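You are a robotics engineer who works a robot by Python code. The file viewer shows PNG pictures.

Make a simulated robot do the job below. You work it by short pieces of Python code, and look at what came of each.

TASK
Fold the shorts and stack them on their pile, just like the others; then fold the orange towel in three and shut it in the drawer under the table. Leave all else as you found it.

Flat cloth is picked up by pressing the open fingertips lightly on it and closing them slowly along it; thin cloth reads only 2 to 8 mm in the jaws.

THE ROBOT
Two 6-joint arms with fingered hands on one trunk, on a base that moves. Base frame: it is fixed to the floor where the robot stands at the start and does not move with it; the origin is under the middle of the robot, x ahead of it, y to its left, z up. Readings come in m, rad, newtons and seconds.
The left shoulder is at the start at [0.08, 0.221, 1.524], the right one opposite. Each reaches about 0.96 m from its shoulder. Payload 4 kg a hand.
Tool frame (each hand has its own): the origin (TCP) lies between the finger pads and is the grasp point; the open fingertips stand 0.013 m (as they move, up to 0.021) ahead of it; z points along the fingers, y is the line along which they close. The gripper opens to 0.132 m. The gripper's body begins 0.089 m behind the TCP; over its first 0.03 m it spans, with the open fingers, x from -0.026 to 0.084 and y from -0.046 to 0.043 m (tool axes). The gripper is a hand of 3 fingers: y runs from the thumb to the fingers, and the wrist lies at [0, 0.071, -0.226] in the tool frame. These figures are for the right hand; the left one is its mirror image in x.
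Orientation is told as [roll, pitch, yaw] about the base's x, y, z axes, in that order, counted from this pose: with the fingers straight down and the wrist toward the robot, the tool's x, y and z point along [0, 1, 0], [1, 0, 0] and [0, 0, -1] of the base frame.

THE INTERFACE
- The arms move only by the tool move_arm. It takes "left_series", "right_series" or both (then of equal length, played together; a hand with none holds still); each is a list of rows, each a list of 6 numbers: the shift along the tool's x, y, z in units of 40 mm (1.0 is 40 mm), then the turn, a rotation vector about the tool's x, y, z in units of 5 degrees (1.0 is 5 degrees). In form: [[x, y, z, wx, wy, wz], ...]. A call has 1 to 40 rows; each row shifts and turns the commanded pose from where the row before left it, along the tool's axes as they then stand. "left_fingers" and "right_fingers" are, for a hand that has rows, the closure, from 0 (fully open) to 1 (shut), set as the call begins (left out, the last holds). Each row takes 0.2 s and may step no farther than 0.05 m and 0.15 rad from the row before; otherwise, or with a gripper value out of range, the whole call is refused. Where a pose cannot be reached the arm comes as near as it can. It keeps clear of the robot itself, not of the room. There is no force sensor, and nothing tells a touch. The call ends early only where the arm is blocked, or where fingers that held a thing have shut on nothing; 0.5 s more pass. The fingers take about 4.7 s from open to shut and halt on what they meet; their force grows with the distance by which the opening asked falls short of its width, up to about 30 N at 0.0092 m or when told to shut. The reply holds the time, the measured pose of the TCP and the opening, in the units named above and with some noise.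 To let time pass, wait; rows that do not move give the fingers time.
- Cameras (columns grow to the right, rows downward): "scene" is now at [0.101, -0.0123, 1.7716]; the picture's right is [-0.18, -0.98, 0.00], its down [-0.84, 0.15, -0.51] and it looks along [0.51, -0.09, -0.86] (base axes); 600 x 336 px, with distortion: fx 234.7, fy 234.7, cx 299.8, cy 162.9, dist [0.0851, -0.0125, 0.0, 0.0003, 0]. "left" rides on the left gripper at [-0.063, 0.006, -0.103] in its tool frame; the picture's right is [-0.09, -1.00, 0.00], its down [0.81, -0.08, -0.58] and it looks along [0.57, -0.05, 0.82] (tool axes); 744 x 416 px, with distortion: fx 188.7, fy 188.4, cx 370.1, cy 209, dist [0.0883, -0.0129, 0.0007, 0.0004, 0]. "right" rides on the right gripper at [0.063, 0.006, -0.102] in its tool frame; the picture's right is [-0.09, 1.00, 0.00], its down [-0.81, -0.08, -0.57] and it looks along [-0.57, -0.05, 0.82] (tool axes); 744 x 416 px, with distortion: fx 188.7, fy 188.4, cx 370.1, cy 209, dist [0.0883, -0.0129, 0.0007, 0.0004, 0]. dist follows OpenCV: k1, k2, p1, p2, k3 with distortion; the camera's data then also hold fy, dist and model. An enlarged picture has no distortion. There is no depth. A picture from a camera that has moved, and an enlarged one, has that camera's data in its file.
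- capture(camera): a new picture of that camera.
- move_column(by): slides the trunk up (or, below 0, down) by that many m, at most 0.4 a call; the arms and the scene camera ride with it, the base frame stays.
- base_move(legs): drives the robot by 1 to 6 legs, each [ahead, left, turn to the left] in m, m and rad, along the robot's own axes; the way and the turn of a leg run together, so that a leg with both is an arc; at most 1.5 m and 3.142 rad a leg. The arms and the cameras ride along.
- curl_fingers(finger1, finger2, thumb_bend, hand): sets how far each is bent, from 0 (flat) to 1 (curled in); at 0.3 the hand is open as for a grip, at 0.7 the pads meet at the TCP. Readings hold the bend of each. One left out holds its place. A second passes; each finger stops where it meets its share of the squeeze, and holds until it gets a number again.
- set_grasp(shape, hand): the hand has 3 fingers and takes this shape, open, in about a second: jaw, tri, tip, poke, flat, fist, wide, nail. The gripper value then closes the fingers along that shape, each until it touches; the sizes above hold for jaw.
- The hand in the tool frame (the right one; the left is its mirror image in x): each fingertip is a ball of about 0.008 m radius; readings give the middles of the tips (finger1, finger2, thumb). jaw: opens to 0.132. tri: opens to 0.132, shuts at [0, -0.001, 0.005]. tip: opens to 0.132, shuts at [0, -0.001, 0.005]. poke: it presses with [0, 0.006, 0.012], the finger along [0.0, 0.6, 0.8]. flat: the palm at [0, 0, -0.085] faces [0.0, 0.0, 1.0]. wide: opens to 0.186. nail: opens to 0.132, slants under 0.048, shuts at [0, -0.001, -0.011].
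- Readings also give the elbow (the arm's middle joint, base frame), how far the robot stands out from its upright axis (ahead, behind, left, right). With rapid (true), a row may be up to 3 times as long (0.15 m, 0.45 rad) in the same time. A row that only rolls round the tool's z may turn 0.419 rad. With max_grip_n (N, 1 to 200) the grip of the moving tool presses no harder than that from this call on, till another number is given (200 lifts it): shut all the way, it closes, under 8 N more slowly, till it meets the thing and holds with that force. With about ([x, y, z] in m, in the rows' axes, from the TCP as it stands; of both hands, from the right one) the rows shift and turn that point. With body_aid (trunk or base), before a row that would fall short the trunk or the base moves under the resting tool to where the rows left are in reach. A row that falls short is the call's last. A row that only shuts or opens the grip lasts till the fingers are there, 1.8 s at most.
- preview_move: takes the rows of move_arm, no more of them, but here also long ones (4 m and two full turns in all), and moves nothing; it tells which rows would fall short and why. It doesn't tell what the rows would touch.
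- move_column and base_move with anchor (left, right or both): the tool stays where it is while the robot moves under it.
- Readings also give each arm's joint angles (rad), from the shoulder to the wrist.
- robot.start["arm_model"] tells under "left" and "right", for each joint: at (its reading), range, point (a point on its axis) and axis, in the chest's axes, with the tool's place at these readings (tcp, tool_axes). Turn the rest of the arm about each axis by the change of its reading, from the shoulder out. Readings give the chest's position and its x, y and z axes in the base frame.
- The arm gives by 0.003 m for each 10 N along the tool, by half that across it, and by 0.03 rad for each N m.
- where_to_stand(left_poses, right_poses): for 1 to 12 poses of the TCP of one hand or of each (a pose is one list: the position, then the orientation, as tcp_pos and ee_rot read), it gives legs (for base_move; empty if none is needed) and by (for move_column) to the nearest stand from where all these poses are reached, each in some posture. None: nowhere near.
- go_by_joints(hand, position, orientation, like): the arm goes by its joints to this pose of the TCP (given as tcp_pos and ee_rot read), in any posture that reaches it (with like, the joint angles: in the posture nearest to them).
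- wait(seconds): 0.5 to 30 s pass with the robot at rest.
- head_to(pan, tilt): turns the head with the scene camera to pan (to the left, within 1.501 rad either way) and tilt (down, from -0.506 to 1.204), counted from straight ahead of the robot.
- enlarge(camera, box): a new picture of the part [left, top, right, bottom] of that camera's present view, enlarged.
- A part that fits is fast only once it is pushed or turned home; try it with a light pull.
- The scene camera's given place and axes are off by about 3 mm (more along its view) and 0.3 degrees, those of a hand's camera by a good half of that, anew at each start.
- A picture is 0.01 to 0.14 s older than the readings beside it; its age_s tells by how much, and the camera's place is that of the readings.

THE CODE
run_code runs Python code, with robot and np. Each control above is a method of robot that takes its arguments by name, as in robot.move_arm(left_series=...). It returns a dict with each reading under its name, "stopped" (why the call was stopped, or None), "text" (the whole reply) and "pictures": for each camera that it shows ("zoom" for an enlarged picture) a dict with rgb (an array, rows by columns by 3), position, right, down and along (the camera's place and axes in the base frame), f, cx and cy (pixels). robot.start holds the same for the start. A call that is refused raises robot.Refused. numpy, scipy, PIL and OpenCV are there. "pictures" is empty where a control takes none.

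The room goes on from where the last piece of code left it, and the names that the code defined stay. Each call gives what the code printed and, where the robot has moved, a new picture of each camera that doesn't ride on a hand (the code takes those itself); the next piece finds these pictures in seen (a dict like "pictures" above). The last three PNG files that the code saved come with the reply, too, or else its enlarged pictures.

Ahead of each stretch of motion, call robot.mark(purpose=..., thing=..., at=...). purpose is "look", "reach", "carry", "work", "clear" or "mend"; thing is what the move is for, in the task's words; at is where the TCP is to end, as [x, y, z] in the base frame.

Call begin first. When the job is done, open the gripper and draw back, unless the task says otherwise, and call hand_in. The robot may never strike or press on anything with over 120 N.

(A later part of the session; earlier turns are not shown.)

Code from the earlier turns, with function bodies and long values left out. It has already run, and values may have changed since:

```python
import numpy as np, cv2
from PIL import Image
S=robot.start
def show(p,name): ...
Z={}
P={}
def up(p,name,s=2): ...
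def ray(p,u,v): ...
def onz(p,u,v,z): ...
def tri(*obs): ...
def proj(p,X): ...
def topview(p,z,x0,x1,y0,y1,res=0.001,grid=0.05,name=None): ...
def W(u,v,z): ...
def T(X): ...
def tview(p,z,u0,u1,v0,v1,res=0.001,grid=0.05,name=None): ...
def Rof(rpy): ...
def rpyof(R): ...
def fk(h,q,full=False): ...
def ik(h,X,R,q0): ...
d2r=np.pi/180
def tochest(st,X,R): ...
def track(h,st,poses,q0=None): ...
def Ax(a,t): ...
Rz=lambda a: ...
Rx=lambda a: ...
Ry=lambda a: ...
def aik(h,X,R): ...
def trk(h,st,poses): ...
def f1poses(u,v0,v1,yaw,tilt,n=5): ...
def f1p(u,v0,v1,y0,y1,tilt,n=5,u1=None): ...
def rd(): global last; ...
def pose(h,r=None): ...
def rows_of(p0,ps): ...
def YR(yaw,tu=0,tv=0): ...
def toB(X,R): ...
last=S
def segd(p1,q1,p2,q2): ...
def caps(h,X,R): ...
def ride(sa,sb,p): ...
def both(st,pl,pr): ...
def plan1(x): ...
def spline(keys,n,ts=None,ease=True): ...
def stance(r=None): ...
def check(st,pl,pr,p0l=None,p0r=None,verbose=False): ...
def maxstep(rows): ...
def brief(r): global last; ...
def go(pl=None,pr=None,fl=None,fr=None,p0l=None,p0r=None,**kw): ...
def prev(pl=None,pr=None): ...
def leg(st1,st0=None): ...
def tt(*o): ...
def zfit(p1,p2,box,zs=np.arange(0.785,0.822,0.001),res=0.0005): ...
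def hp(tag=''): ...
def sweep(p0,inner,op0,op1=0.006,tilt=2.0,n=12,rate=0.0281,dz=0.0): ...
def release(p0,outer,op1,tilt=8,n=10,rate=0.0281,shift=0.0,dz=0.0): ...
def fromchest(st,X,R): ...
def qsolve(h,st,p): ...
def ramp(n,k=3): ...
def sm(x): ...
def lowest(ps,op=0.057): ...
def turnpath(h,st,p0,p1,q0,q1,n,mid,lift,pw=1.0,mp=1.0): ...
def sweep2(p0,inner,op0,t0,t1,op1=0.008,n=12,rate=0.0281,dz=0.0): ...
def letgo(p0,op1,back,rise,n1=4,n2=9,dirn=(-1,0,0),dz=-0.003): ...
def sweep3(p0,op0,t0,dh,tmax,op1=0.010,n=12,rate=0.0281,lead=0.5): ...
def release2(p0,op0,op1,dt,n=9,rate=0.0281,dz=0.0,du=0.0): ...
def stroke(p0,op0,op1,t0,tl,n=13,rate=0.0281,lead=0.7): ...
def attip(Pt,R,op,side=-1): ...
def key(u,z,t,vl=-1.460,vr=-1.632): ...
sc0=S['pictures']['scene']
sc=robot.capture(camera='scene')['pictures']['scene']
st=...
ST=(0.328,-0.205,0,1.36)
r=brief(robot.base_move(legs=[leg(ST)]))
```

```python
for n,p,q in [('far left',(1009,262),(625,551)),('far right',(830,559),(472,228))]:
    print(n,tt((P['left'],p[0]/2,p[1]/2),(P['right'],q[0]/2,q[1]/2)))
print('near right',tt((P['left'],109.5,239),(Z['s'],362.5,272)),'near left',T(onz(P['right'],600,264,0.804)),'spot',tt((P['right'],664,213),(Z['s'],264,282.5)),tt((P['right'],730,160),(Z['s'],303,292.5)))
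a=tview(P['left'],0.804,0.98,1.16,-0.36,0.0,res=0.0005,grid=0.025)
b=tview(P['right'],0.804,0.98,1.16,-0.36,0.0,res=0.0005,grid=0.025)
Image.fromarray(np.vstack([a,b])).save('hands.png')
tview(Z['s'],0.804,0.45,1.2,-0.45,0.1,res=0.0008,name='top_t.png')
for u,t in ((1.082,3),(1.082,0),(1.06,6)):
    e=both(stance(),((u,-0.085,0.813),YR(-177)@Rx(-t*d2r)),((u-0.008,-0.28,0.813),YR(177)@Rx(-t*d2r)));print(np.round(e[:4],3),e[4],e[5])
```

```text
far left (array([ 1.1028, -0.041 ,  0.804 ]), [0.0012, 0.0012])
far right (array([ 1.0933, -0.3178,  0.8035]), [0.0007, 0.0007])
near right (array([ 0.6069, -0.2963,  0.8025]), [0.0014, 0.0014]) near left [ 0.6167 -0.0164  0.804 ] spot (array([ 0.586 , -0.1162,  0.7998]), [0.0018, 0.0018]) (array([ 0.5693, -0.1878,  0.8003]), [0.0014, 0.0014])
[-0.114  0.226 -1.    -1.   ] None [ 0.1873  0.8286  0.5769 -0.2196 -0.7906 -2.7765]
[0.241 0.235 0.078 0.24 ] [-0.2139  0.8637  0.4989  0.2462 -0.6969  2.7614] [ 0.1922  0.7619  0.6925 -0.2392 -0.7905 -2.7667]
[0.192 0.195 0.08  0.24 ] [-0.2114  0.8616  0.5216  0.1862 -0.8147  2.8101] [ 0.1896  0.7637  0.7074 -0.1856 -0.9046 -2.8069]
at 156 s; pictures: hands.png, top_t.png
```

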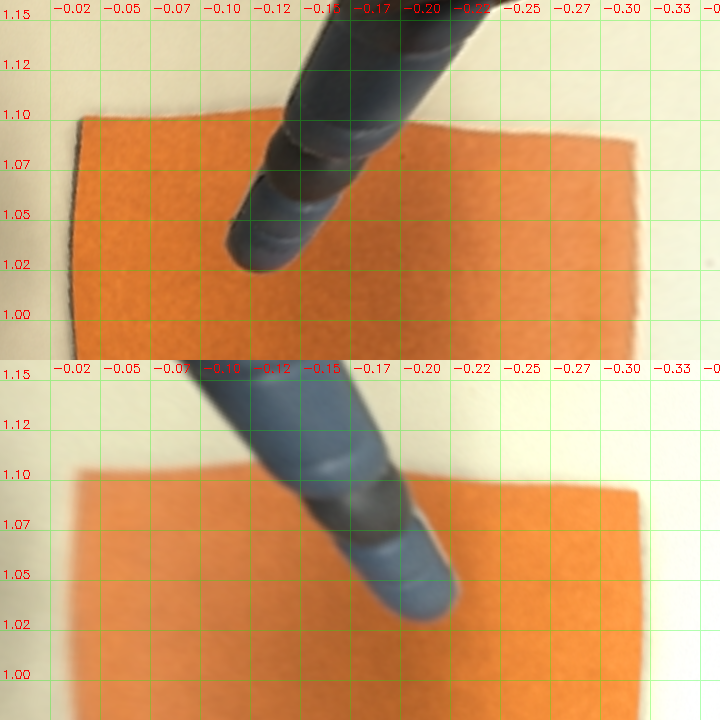

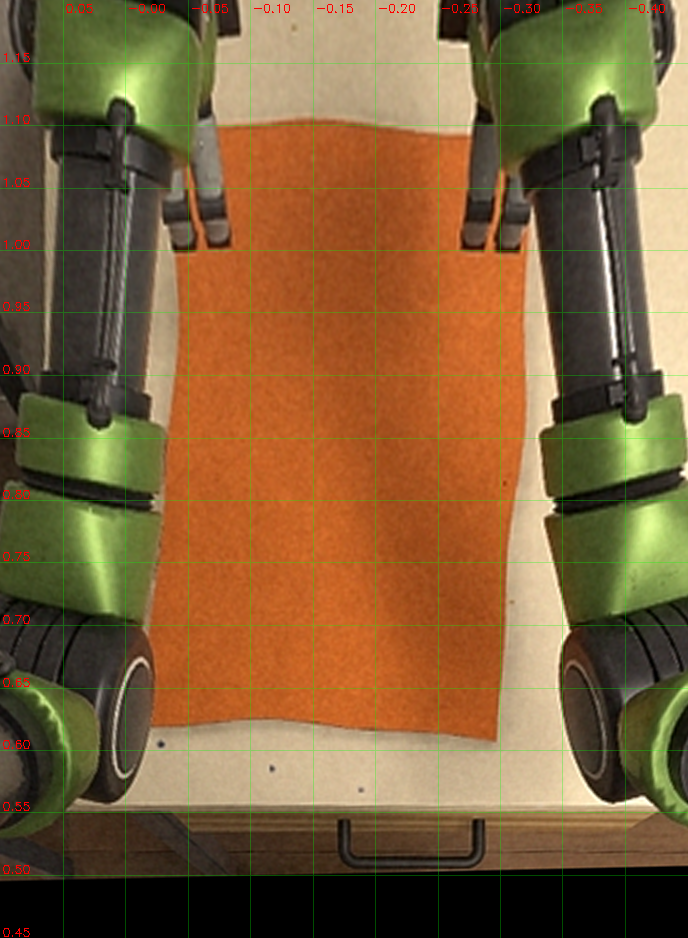

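```python
RL=YR(-179);RR=YR(177)
gl=(np.array([1.069,-0.084,0.8125]),RL);gr=(np.array([1.061,-0.278,0.8125]),RR)
pl=spline([pose('left'),((1.05,-0.083,0.865),RL),gl],11);pr=spline([pose('right'),((1.044,-0.277,0.865),RR),gr],11)
check(stance(),pl,pr);prev(pl,pr)
r=go(pl,pr,0.665,0.665);cl,cr=pl[-1],pr[-1]
hp()
```

```text
margins L,R,gap,torso [0.11  0.155 0.079 0.163] at [5 0 8 0] min elbow [0.67 0.8 ] max dq [0.12 0.1 ]
L step (np.float64(0.021), np.float64(0.014))
R step (np.float64(0.019), np.float64(0.001))
['every row is in reach', 'left fingertips at the last pose, as now bent (base frame): [[1.031, 0.116, 0.807], [1.035, 0.093, 0.807], [1.101, 0.118, 0.807]]']
t 159.0 stopped None stance [ 0.313 -0.188  1.181  1.36 ]
  left [ 1.0688 -0.0837  0.8162] [  -0.1    0.2 -178.7] open 0.0451 bend [0.56, 0.56, 0.57] tips [[-0.0127, 0.0303, 0.0054], [0.0124, 0.0305, 0.0046], [0.0003, -0.0298, 0.0038]]
  right [ 1.0613 -0.2779  0.8167] [  0.2   0.  177.1] open 0.0447 bend [0.56, 0.56, 0.57] tips [[0.0124, 0.031, 0.0049], [-0.0119, 0.0304, 0.0049], [0.0001, -0.0289, 0.0037]]
at 159 s; pictures: scene, l.png, r.png
```

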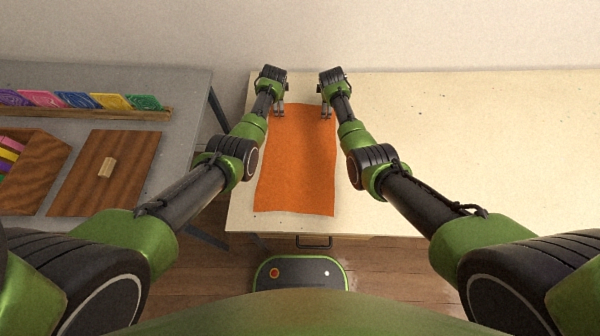

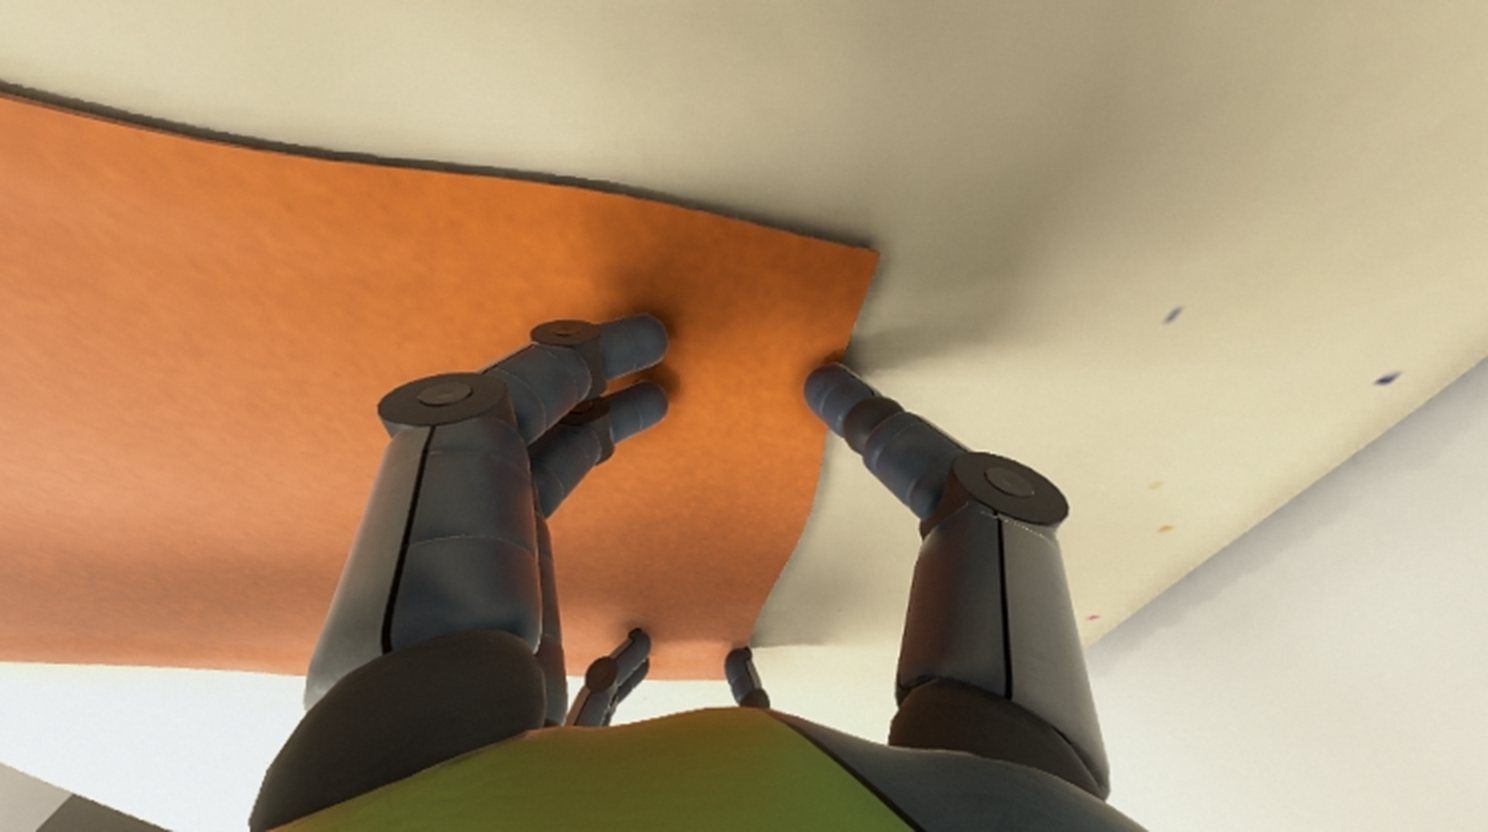

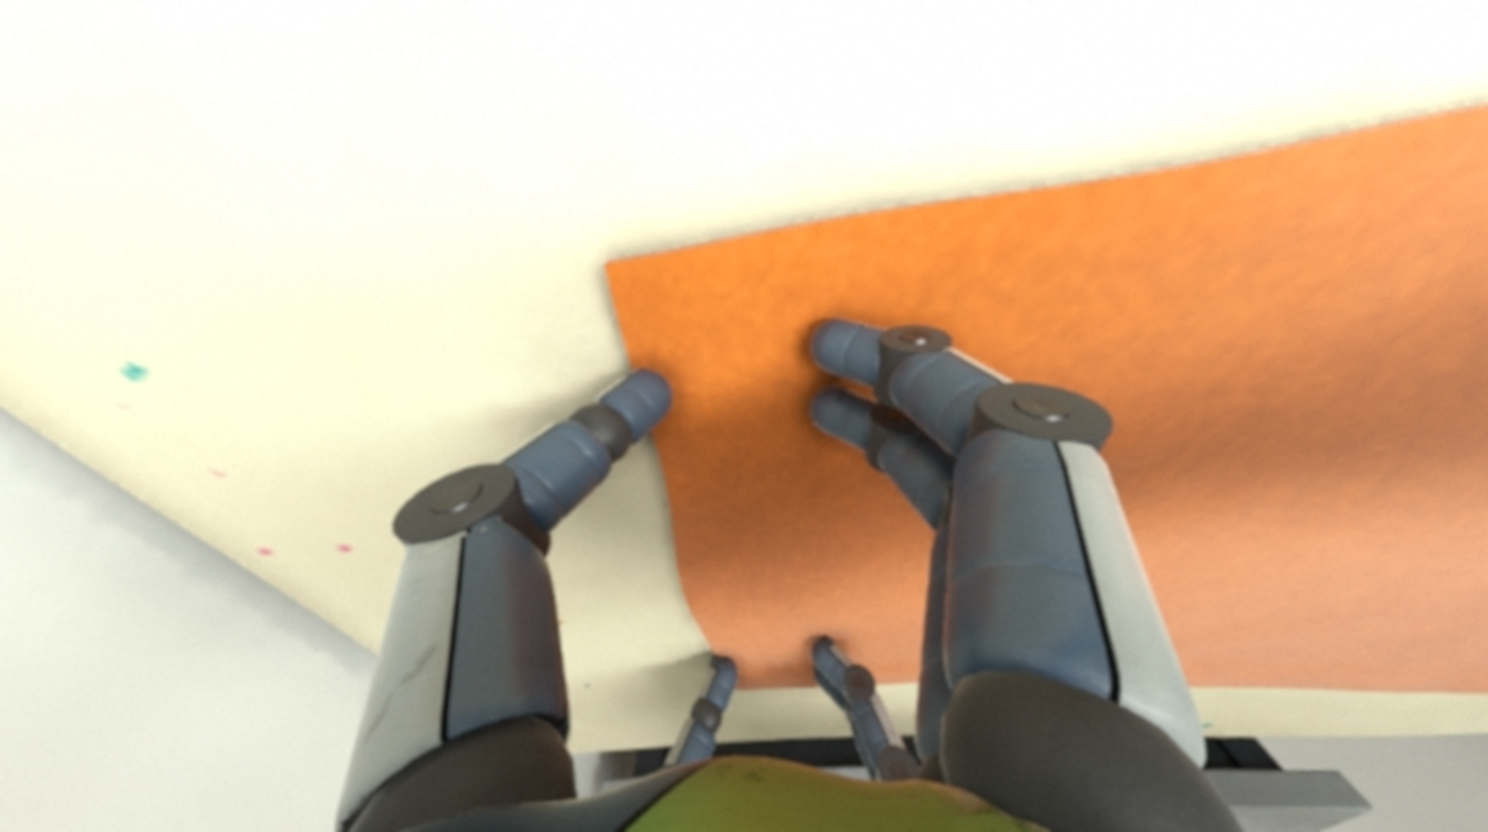

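```python
pl=sweep3(cl,0.045,0,0.002,5,op1=0.004,n=10,lead=0.7);pr=sweep3(cr,0.045,0,0.002,5,op1=0.004,n=10,lead=0.7)
pl=[(X+[0,0,0.001],R) for X,R in pl];pr=[(X+[0,0,0.0013],R) for X,R in pr]
check(stance(),pl,pr)
robot.mark(purpose='work',thing='orange towel',at=[float(a) for a in W(0.852,-0.072,0.826)])
go(pl,pr,1,1,p0l=cl,p0r=cr);cl,cr=pl[-1],pr[-1]
hp()
```

```text
margins L,R,gap,torso [0.135 0.2   0.079 0.228] at [6 6 6 6] min elbow [0.61 0.76] max dq [0.02 0.02]
t 161.7 stopped None stance [ 0.312 -0.188  1.176  1.36 ]
  left [ 1.0499 -0.085   0.8164] [   0.1   -4.4 -179.1] open 0.0056 bend [0.72, 0.72, 0.65] tips [[-0.0121, 0.0031, 0.0047], [0.0119, 0.0031, 0.005], [0.0003, -0.0144, 0.0035]]
  right [ 1.0422 -0.2769  0.8171] [  0.   -4.6 177.1] open 0.0038 bend [0.71, 0.71, 0.65] tips [[0.0114, 0.0041, 0.0051], [-0.012, 0.0035, 0.0049], [-0.0003, -0.0152, 0.0032]]
at 162 s; pictures: scene, l.png, r.png
```

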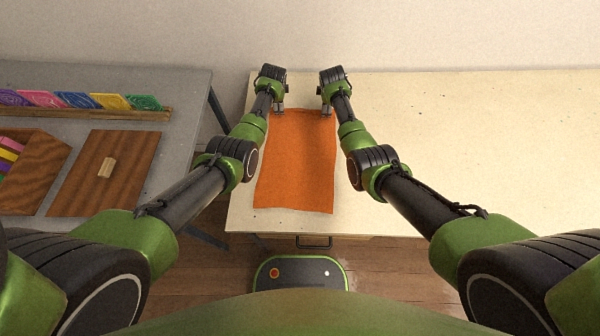

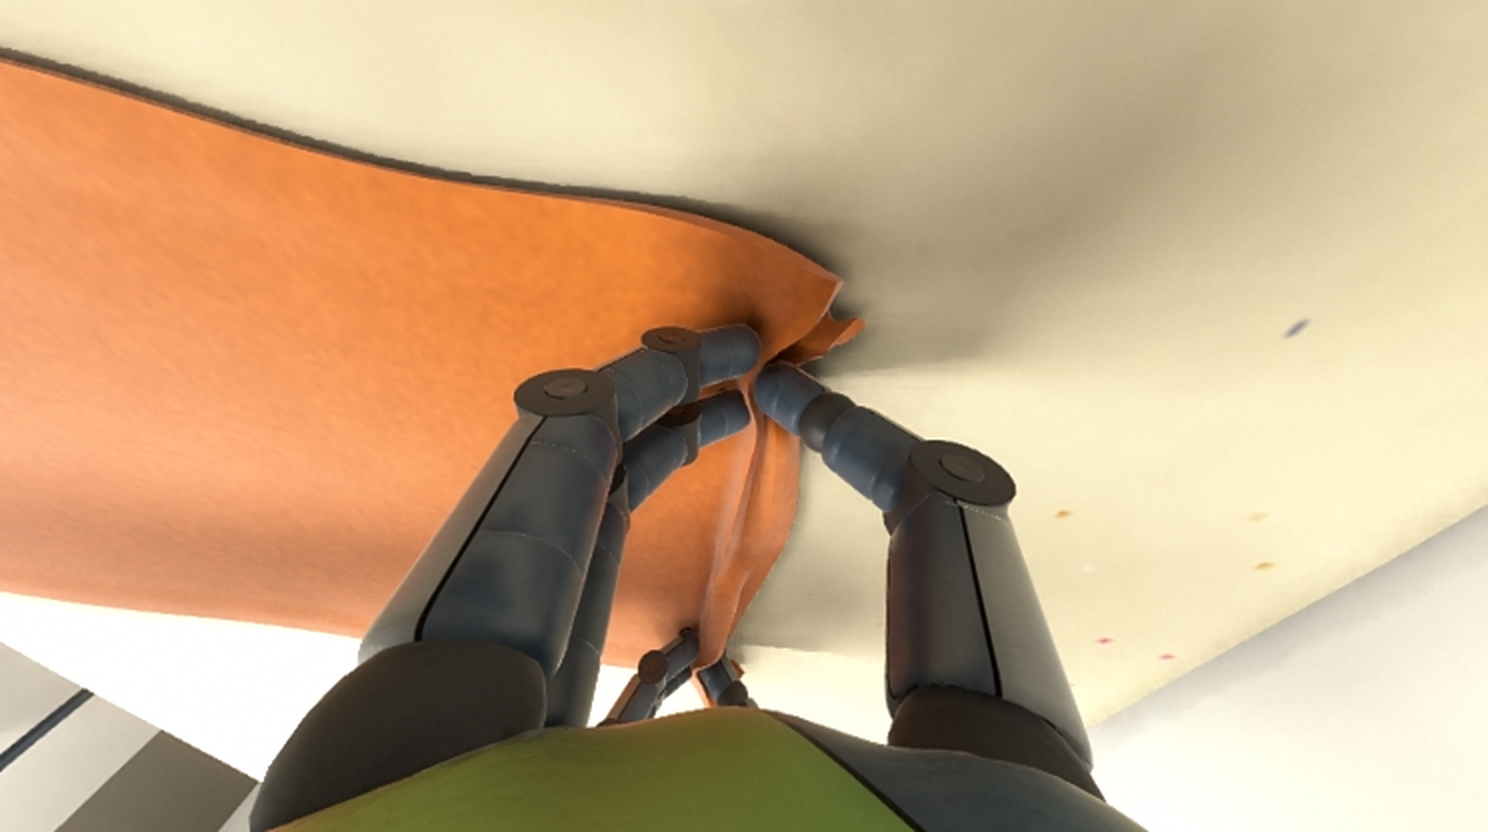

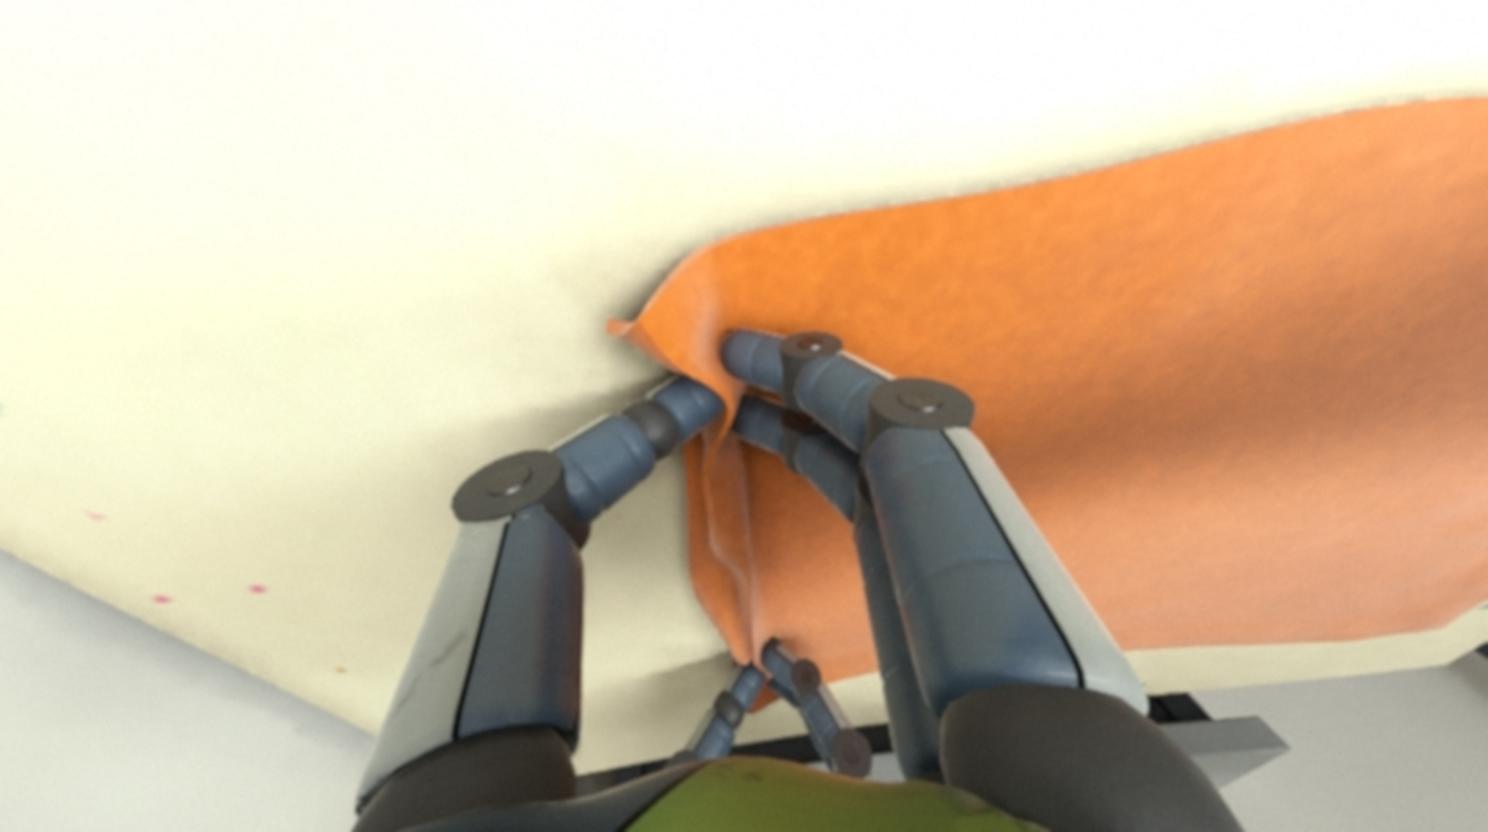

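```python
Z['s']=robot.enlarge(camera='scene',box=[220,90,380,250])['pictures']['zoom']
sc=robot.capture(camera='scene')['pictures']['scene']
def tmask(p):
    hsv=cv2.cvtColor(p['rgb'],cv2.COLOR_RGB2HSV);return (hsv[...,0]>4)&(hsv[...,0]<17)&(hsv[...,1]>165)&(hsv[...,2]>130)
def extent(p,z,vs,u0=0.56,u1=1.2):
    im=tview(p,z,u0,u1,-0.4,0.06,res=0.001,grid=0);m=tmask({'rgb':im});o=[]
    for v in vs:
        r=np.where(m[:,int(round((0.06-v)/0.001))])[0];o.append((v,round(u1-r.max()*0.001,3),round(u1-r.min()*0.001,3)) if len(r) else (v,None))
    return o
print(extent(Z['s'],0.803,(-0.06,-0.16,-0.27)))
def tk(u,z,t,dv): return ((u,-0.085+dv,z),YR(-179)@Rx(-t*d2r)),((u-0.008,-0.277+dv,z),YR(177)@Rx(-t*d2r))
K=[tk(1.03,0.858,0,0.001),tk(0.96,0.888,-8,0.005),tk(0.895,0.862,-14,0.009),tk(0.859,0.828,-15,0.011)]
pl=spline([cl]+[k[0] for k in K],20);pr=spline([cr]+[k[1] for k in K],20)
check(stance(),pl,pr)
a=dict(left_series=rows_of(cl,pl),right_series=rows_of(cr,pr));pv=robot.preview_move(**a)['text'];print(pv[:100],maxstep(a['left_series']))
if pv.startswith('every'):
    go(pl,pr,p0l=cl,p0r=cr);cl,cr=pl[-1],pr[-1]
hp();Z['s']=robot.enlarge(camera='scene',box=[220,110,380,230])['pictures']['zoom'];up(Z['s'],'s.png')
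```

```text
[(-0.06, np.float64(0.636), np.float64(1.033)), (-0.16, np.float64(0.633), np.float64(1.076)), (-0.27, np.float64(0.623), np.float64(1.023))]
margins L,R,gap,torso [0.115 0.186 0.073 0.064] at [ 6  4 19 19] min elbow [0.73 0.85] max dq [0.12 0.1 ]
every row is in reach
left fingertips at the last pose, as now bent (base frame): [[0.856, 0.095, 0. (np.float64(0.018), np.float64(0.024))
t 166.4 stopped None stance [ 0.313 -0.189  1.176  1.36 ]
  left [ 0.8582 -0.0744  0.8275] [   0.    15.  -179.2] open 0.0056 bend [0.73, 0.73, 0.65] tips [[-0.0119, 0.0001, 0.0032], [0.0122, 0.0011, 0.0041], [-0.0005, -0.013, 0.0006]]
  right [ 0.8506 -0.2666  0.8273] [ -0.2  14.7 176.7] open 0.0046 bend [0.72, 0.72, 0.66] tips [[0.0112, 0.0024, 0.004], [-0.0121, 0.0021, 0.0047], [-0.0003, -0.0134, 0.0021]]
at 166 s; pictures: scene, l.png, r.png, s.png
```

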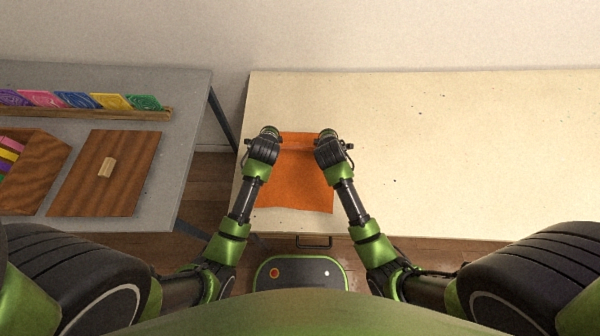

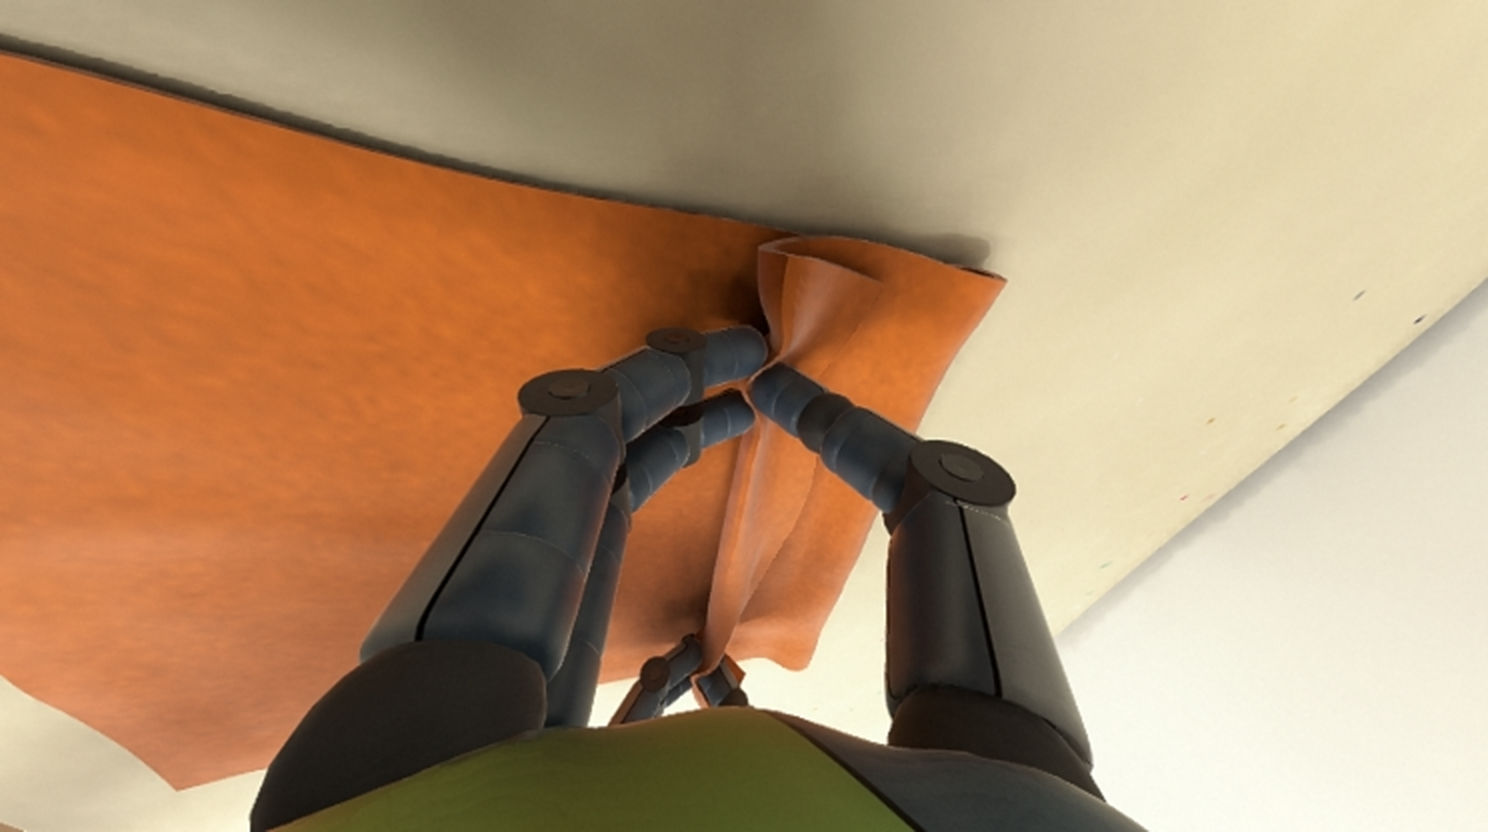

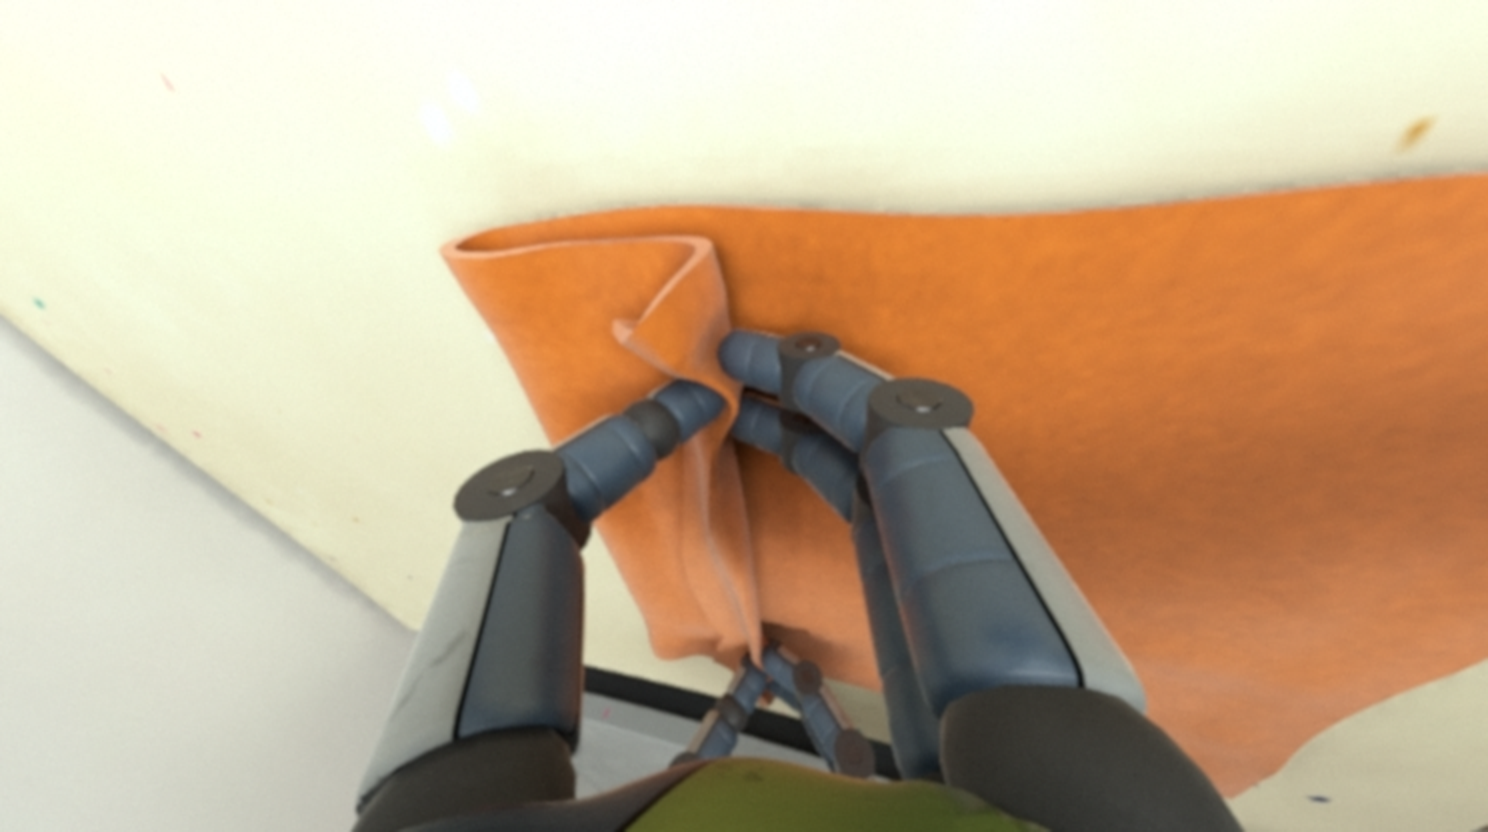

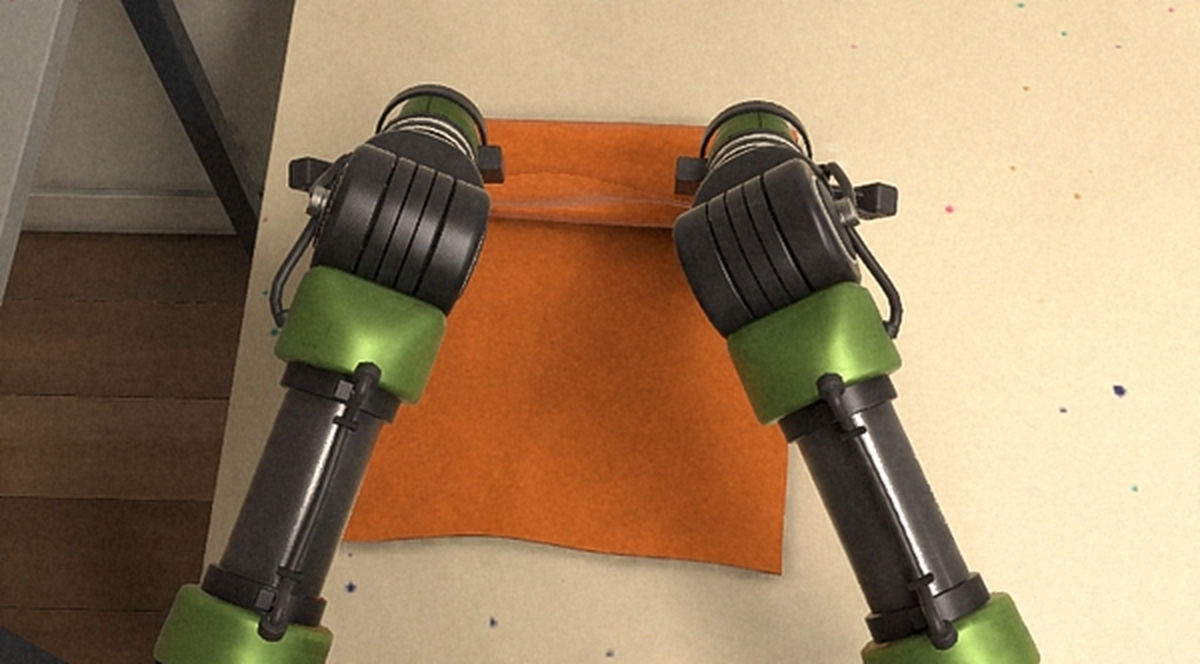

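```python
print(extent(Z['s'],0.808,(-0.11,-0.16,-0.22)))
print('apex',T(onz(P['left'],503,140,0.808)),T(onz(P['right'],221,124,0.808)))
def openbrush(p0,side,y0,op1,t_end,zb,dist,dirn,n1=7,n2=11,rise=0.002,yaw=None):
    """side: -1 thumb, +1 fingers stay behind the curl, then sweep it along dirn"""
    X,R=p0;Po=X+R@[0,y0,0.004];z1=zb+0.008;out=[];d=np.array(dirn,float)
    t0=np.degrees(np.arcsin(R[2,1]))
    for i in range(1,n1+1):
        f=i/n1;h=max(abs(y0),min(0.004+0.0281*0.2*(i+0.5),op1)/2+0.008)
        Ri=R@Rx(-(t_end-t0)*d2r*min(1,f*1.3));Pi=Po+[0,0,(z1-Po[2])*sm(f)]
        out.append((Pi-Ri@[0,side*h,0.004],Ri))
    X1,R1=out[-1]
    return out+spline([out[-1],(X1+d*dist+[0,0,rise],R1)],n2)
pl=openbrush(cl,-1,-0.013,0.045,9,0.8115,0.085,(-1,0.04,0));pr=openbrush(cr,-1,-0.013,0.045,9,0.8115,0.085,(-1,0.04,0))
check(stance(),pl,pr);print(lowest(pl,0.045).round(4),pl[-1][0],pl[-1][1][:,2])
a=dict(left_series=rows_of(cl,pl),right_series=rows_of(cr,pr));pv=robot.preview_move(**a)['text'];print(pv[:100],maxstep(a['left_series']))
if pv.startswith('every'):
    robot.mark(purpose='work',thing='orange towel',at=[float(a) for a in W(*pl[-1][0])])
    go(pl,pr,0.665,0.665,p0l=cl,p0r=cr);cl,cr=pl[-1],pr[-1]
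hp();Z['s']=robot.enlarge(camera='scene',box=[220,110,380,230])['pictures']['zoom'];up(Z['s'],'s.png')
```

```text
[(-0.11, np.float64(0.639), np.float64(0.949)), (-0.16, np.float64(0.632), np.float64(0.948)), (-0.22, np.float64(0.627), np.float64(0.947))]
apex [ 0.9622 -0.0436  0.808 ] [ 0.9575 -0.3123  0.808 ]
margins L,R,gap,torso [0.121 0.24  0.074 0.064] at [ 5  5  0 17] min elbow [1.7  1.72] max dq [0.09 0.08]
[0.8099 0.8119 0.8139 0.8133 0.8115 0.8106 0.8105 0.8106 0.8107 0.811
 0.8112 0.8114 0.8116 0.8118 0.8121 0.8123 0.8124 0.8125] [ 0.7581 -0.0709  0.8302] [-0.1564 -0.0027 -0.9877]
every row is in reach
left fingertips at the last pose, as now bent (base frame): [[0.755, 0.079, 0. (np.float64(0.009), np.float64(0.078))
t 170.6 stopped None stance [ 0.313 -0.189  1.176  1.36 ]
  left [ 0.7575 -0.071   0.8301] [   0.2   -9.  -179.2] open 0.044 bend [0.57, 0.57, 0.57] tips [[-0.0119, 0.0299, 0.0044], [0.0122, 0.0303, 0.0048], [0.0004, -0.031, 0.004]]
  right [ 0.7498 -0.262   0.8296] [ -0.1  -9.1 176.9] open 0.0442 bend [0.57, 0.56, 0.57] tips [[0.0127, 0.0303, 0.0046], [-0.0115, 0.0302, 0.0046], [0.0002, -0.031, 0.0038]]
at 171 s; pictures: scene, l.png, r.png, s.png
```

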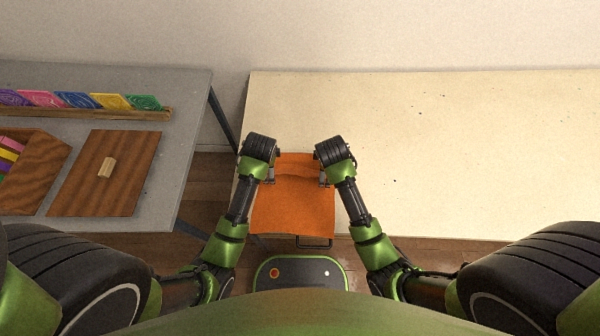

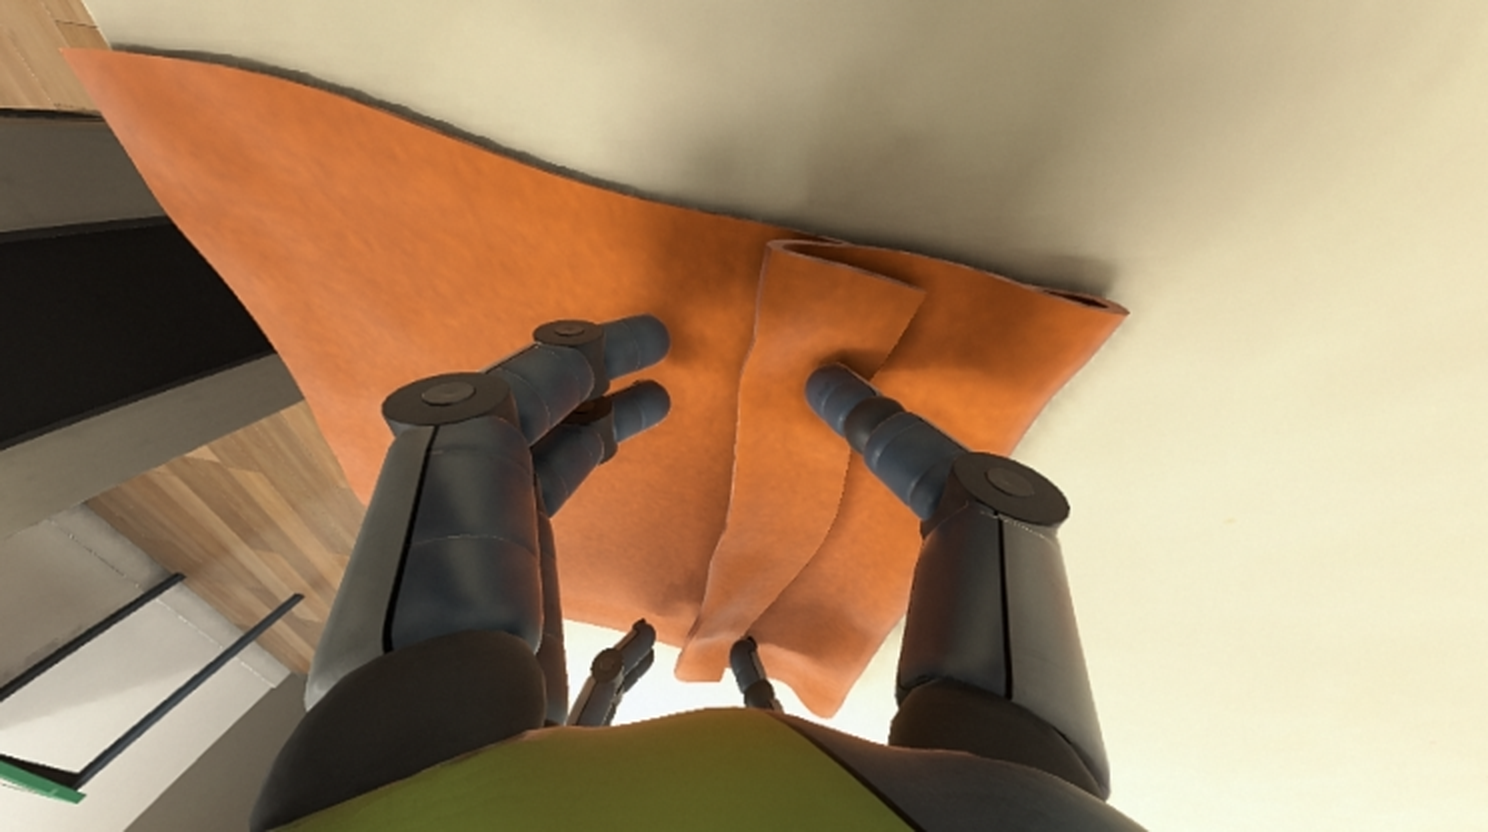

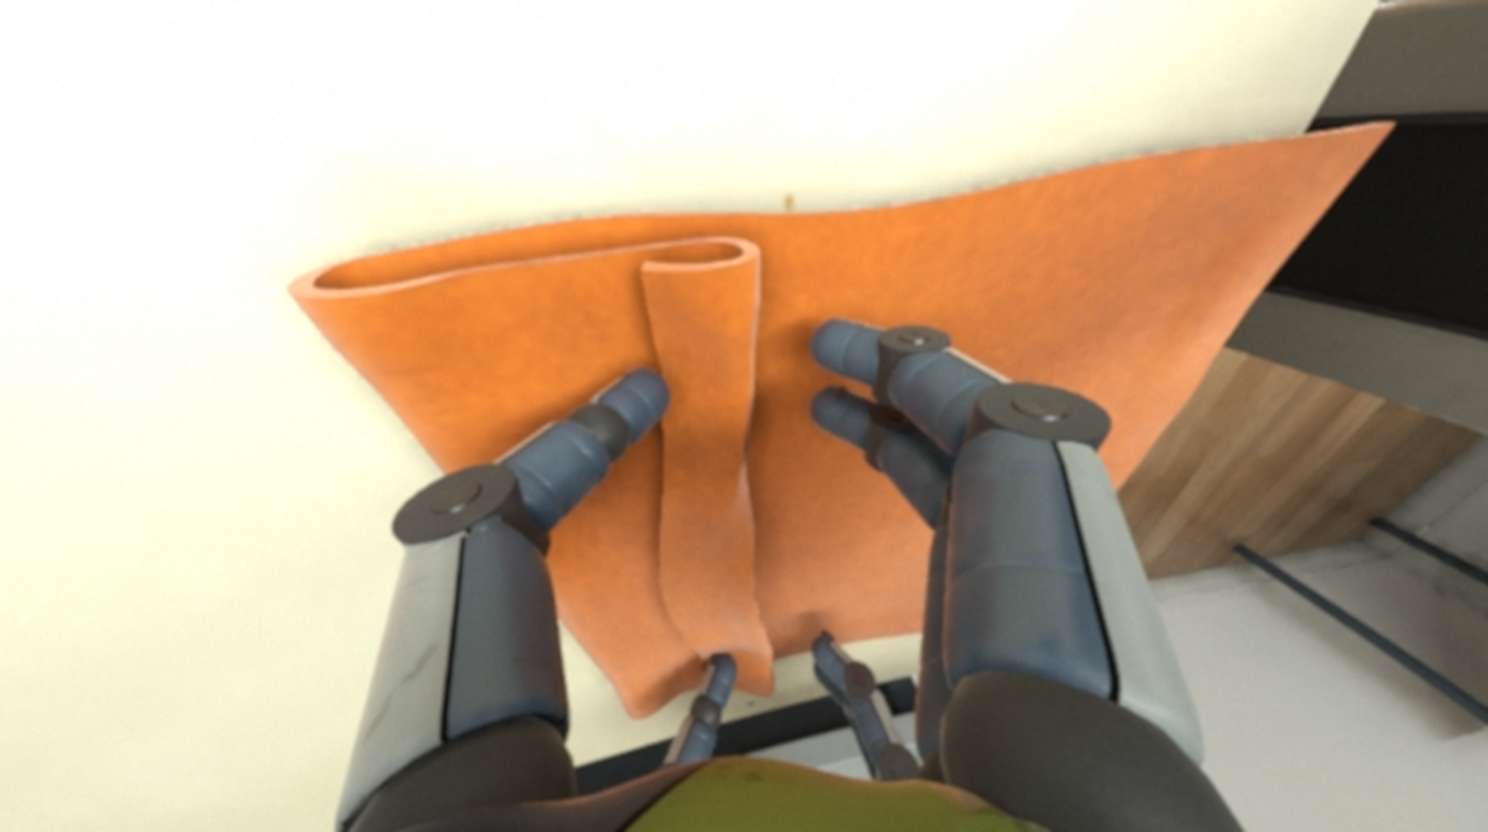

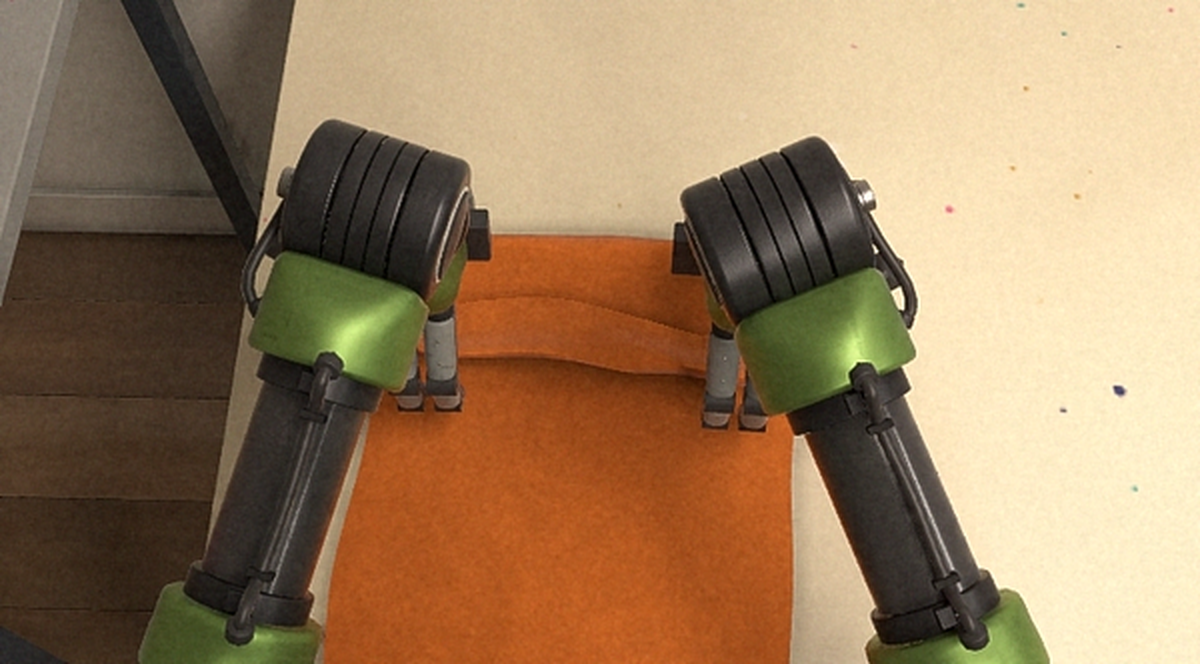

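```python
import inspect
r=robot.capture(camera='scene'); S=r['pictures']['scene']; up(S,'s.png',2)
hp()
```

```text
at 171 s; pictures: s.png, l.png, r.png
```

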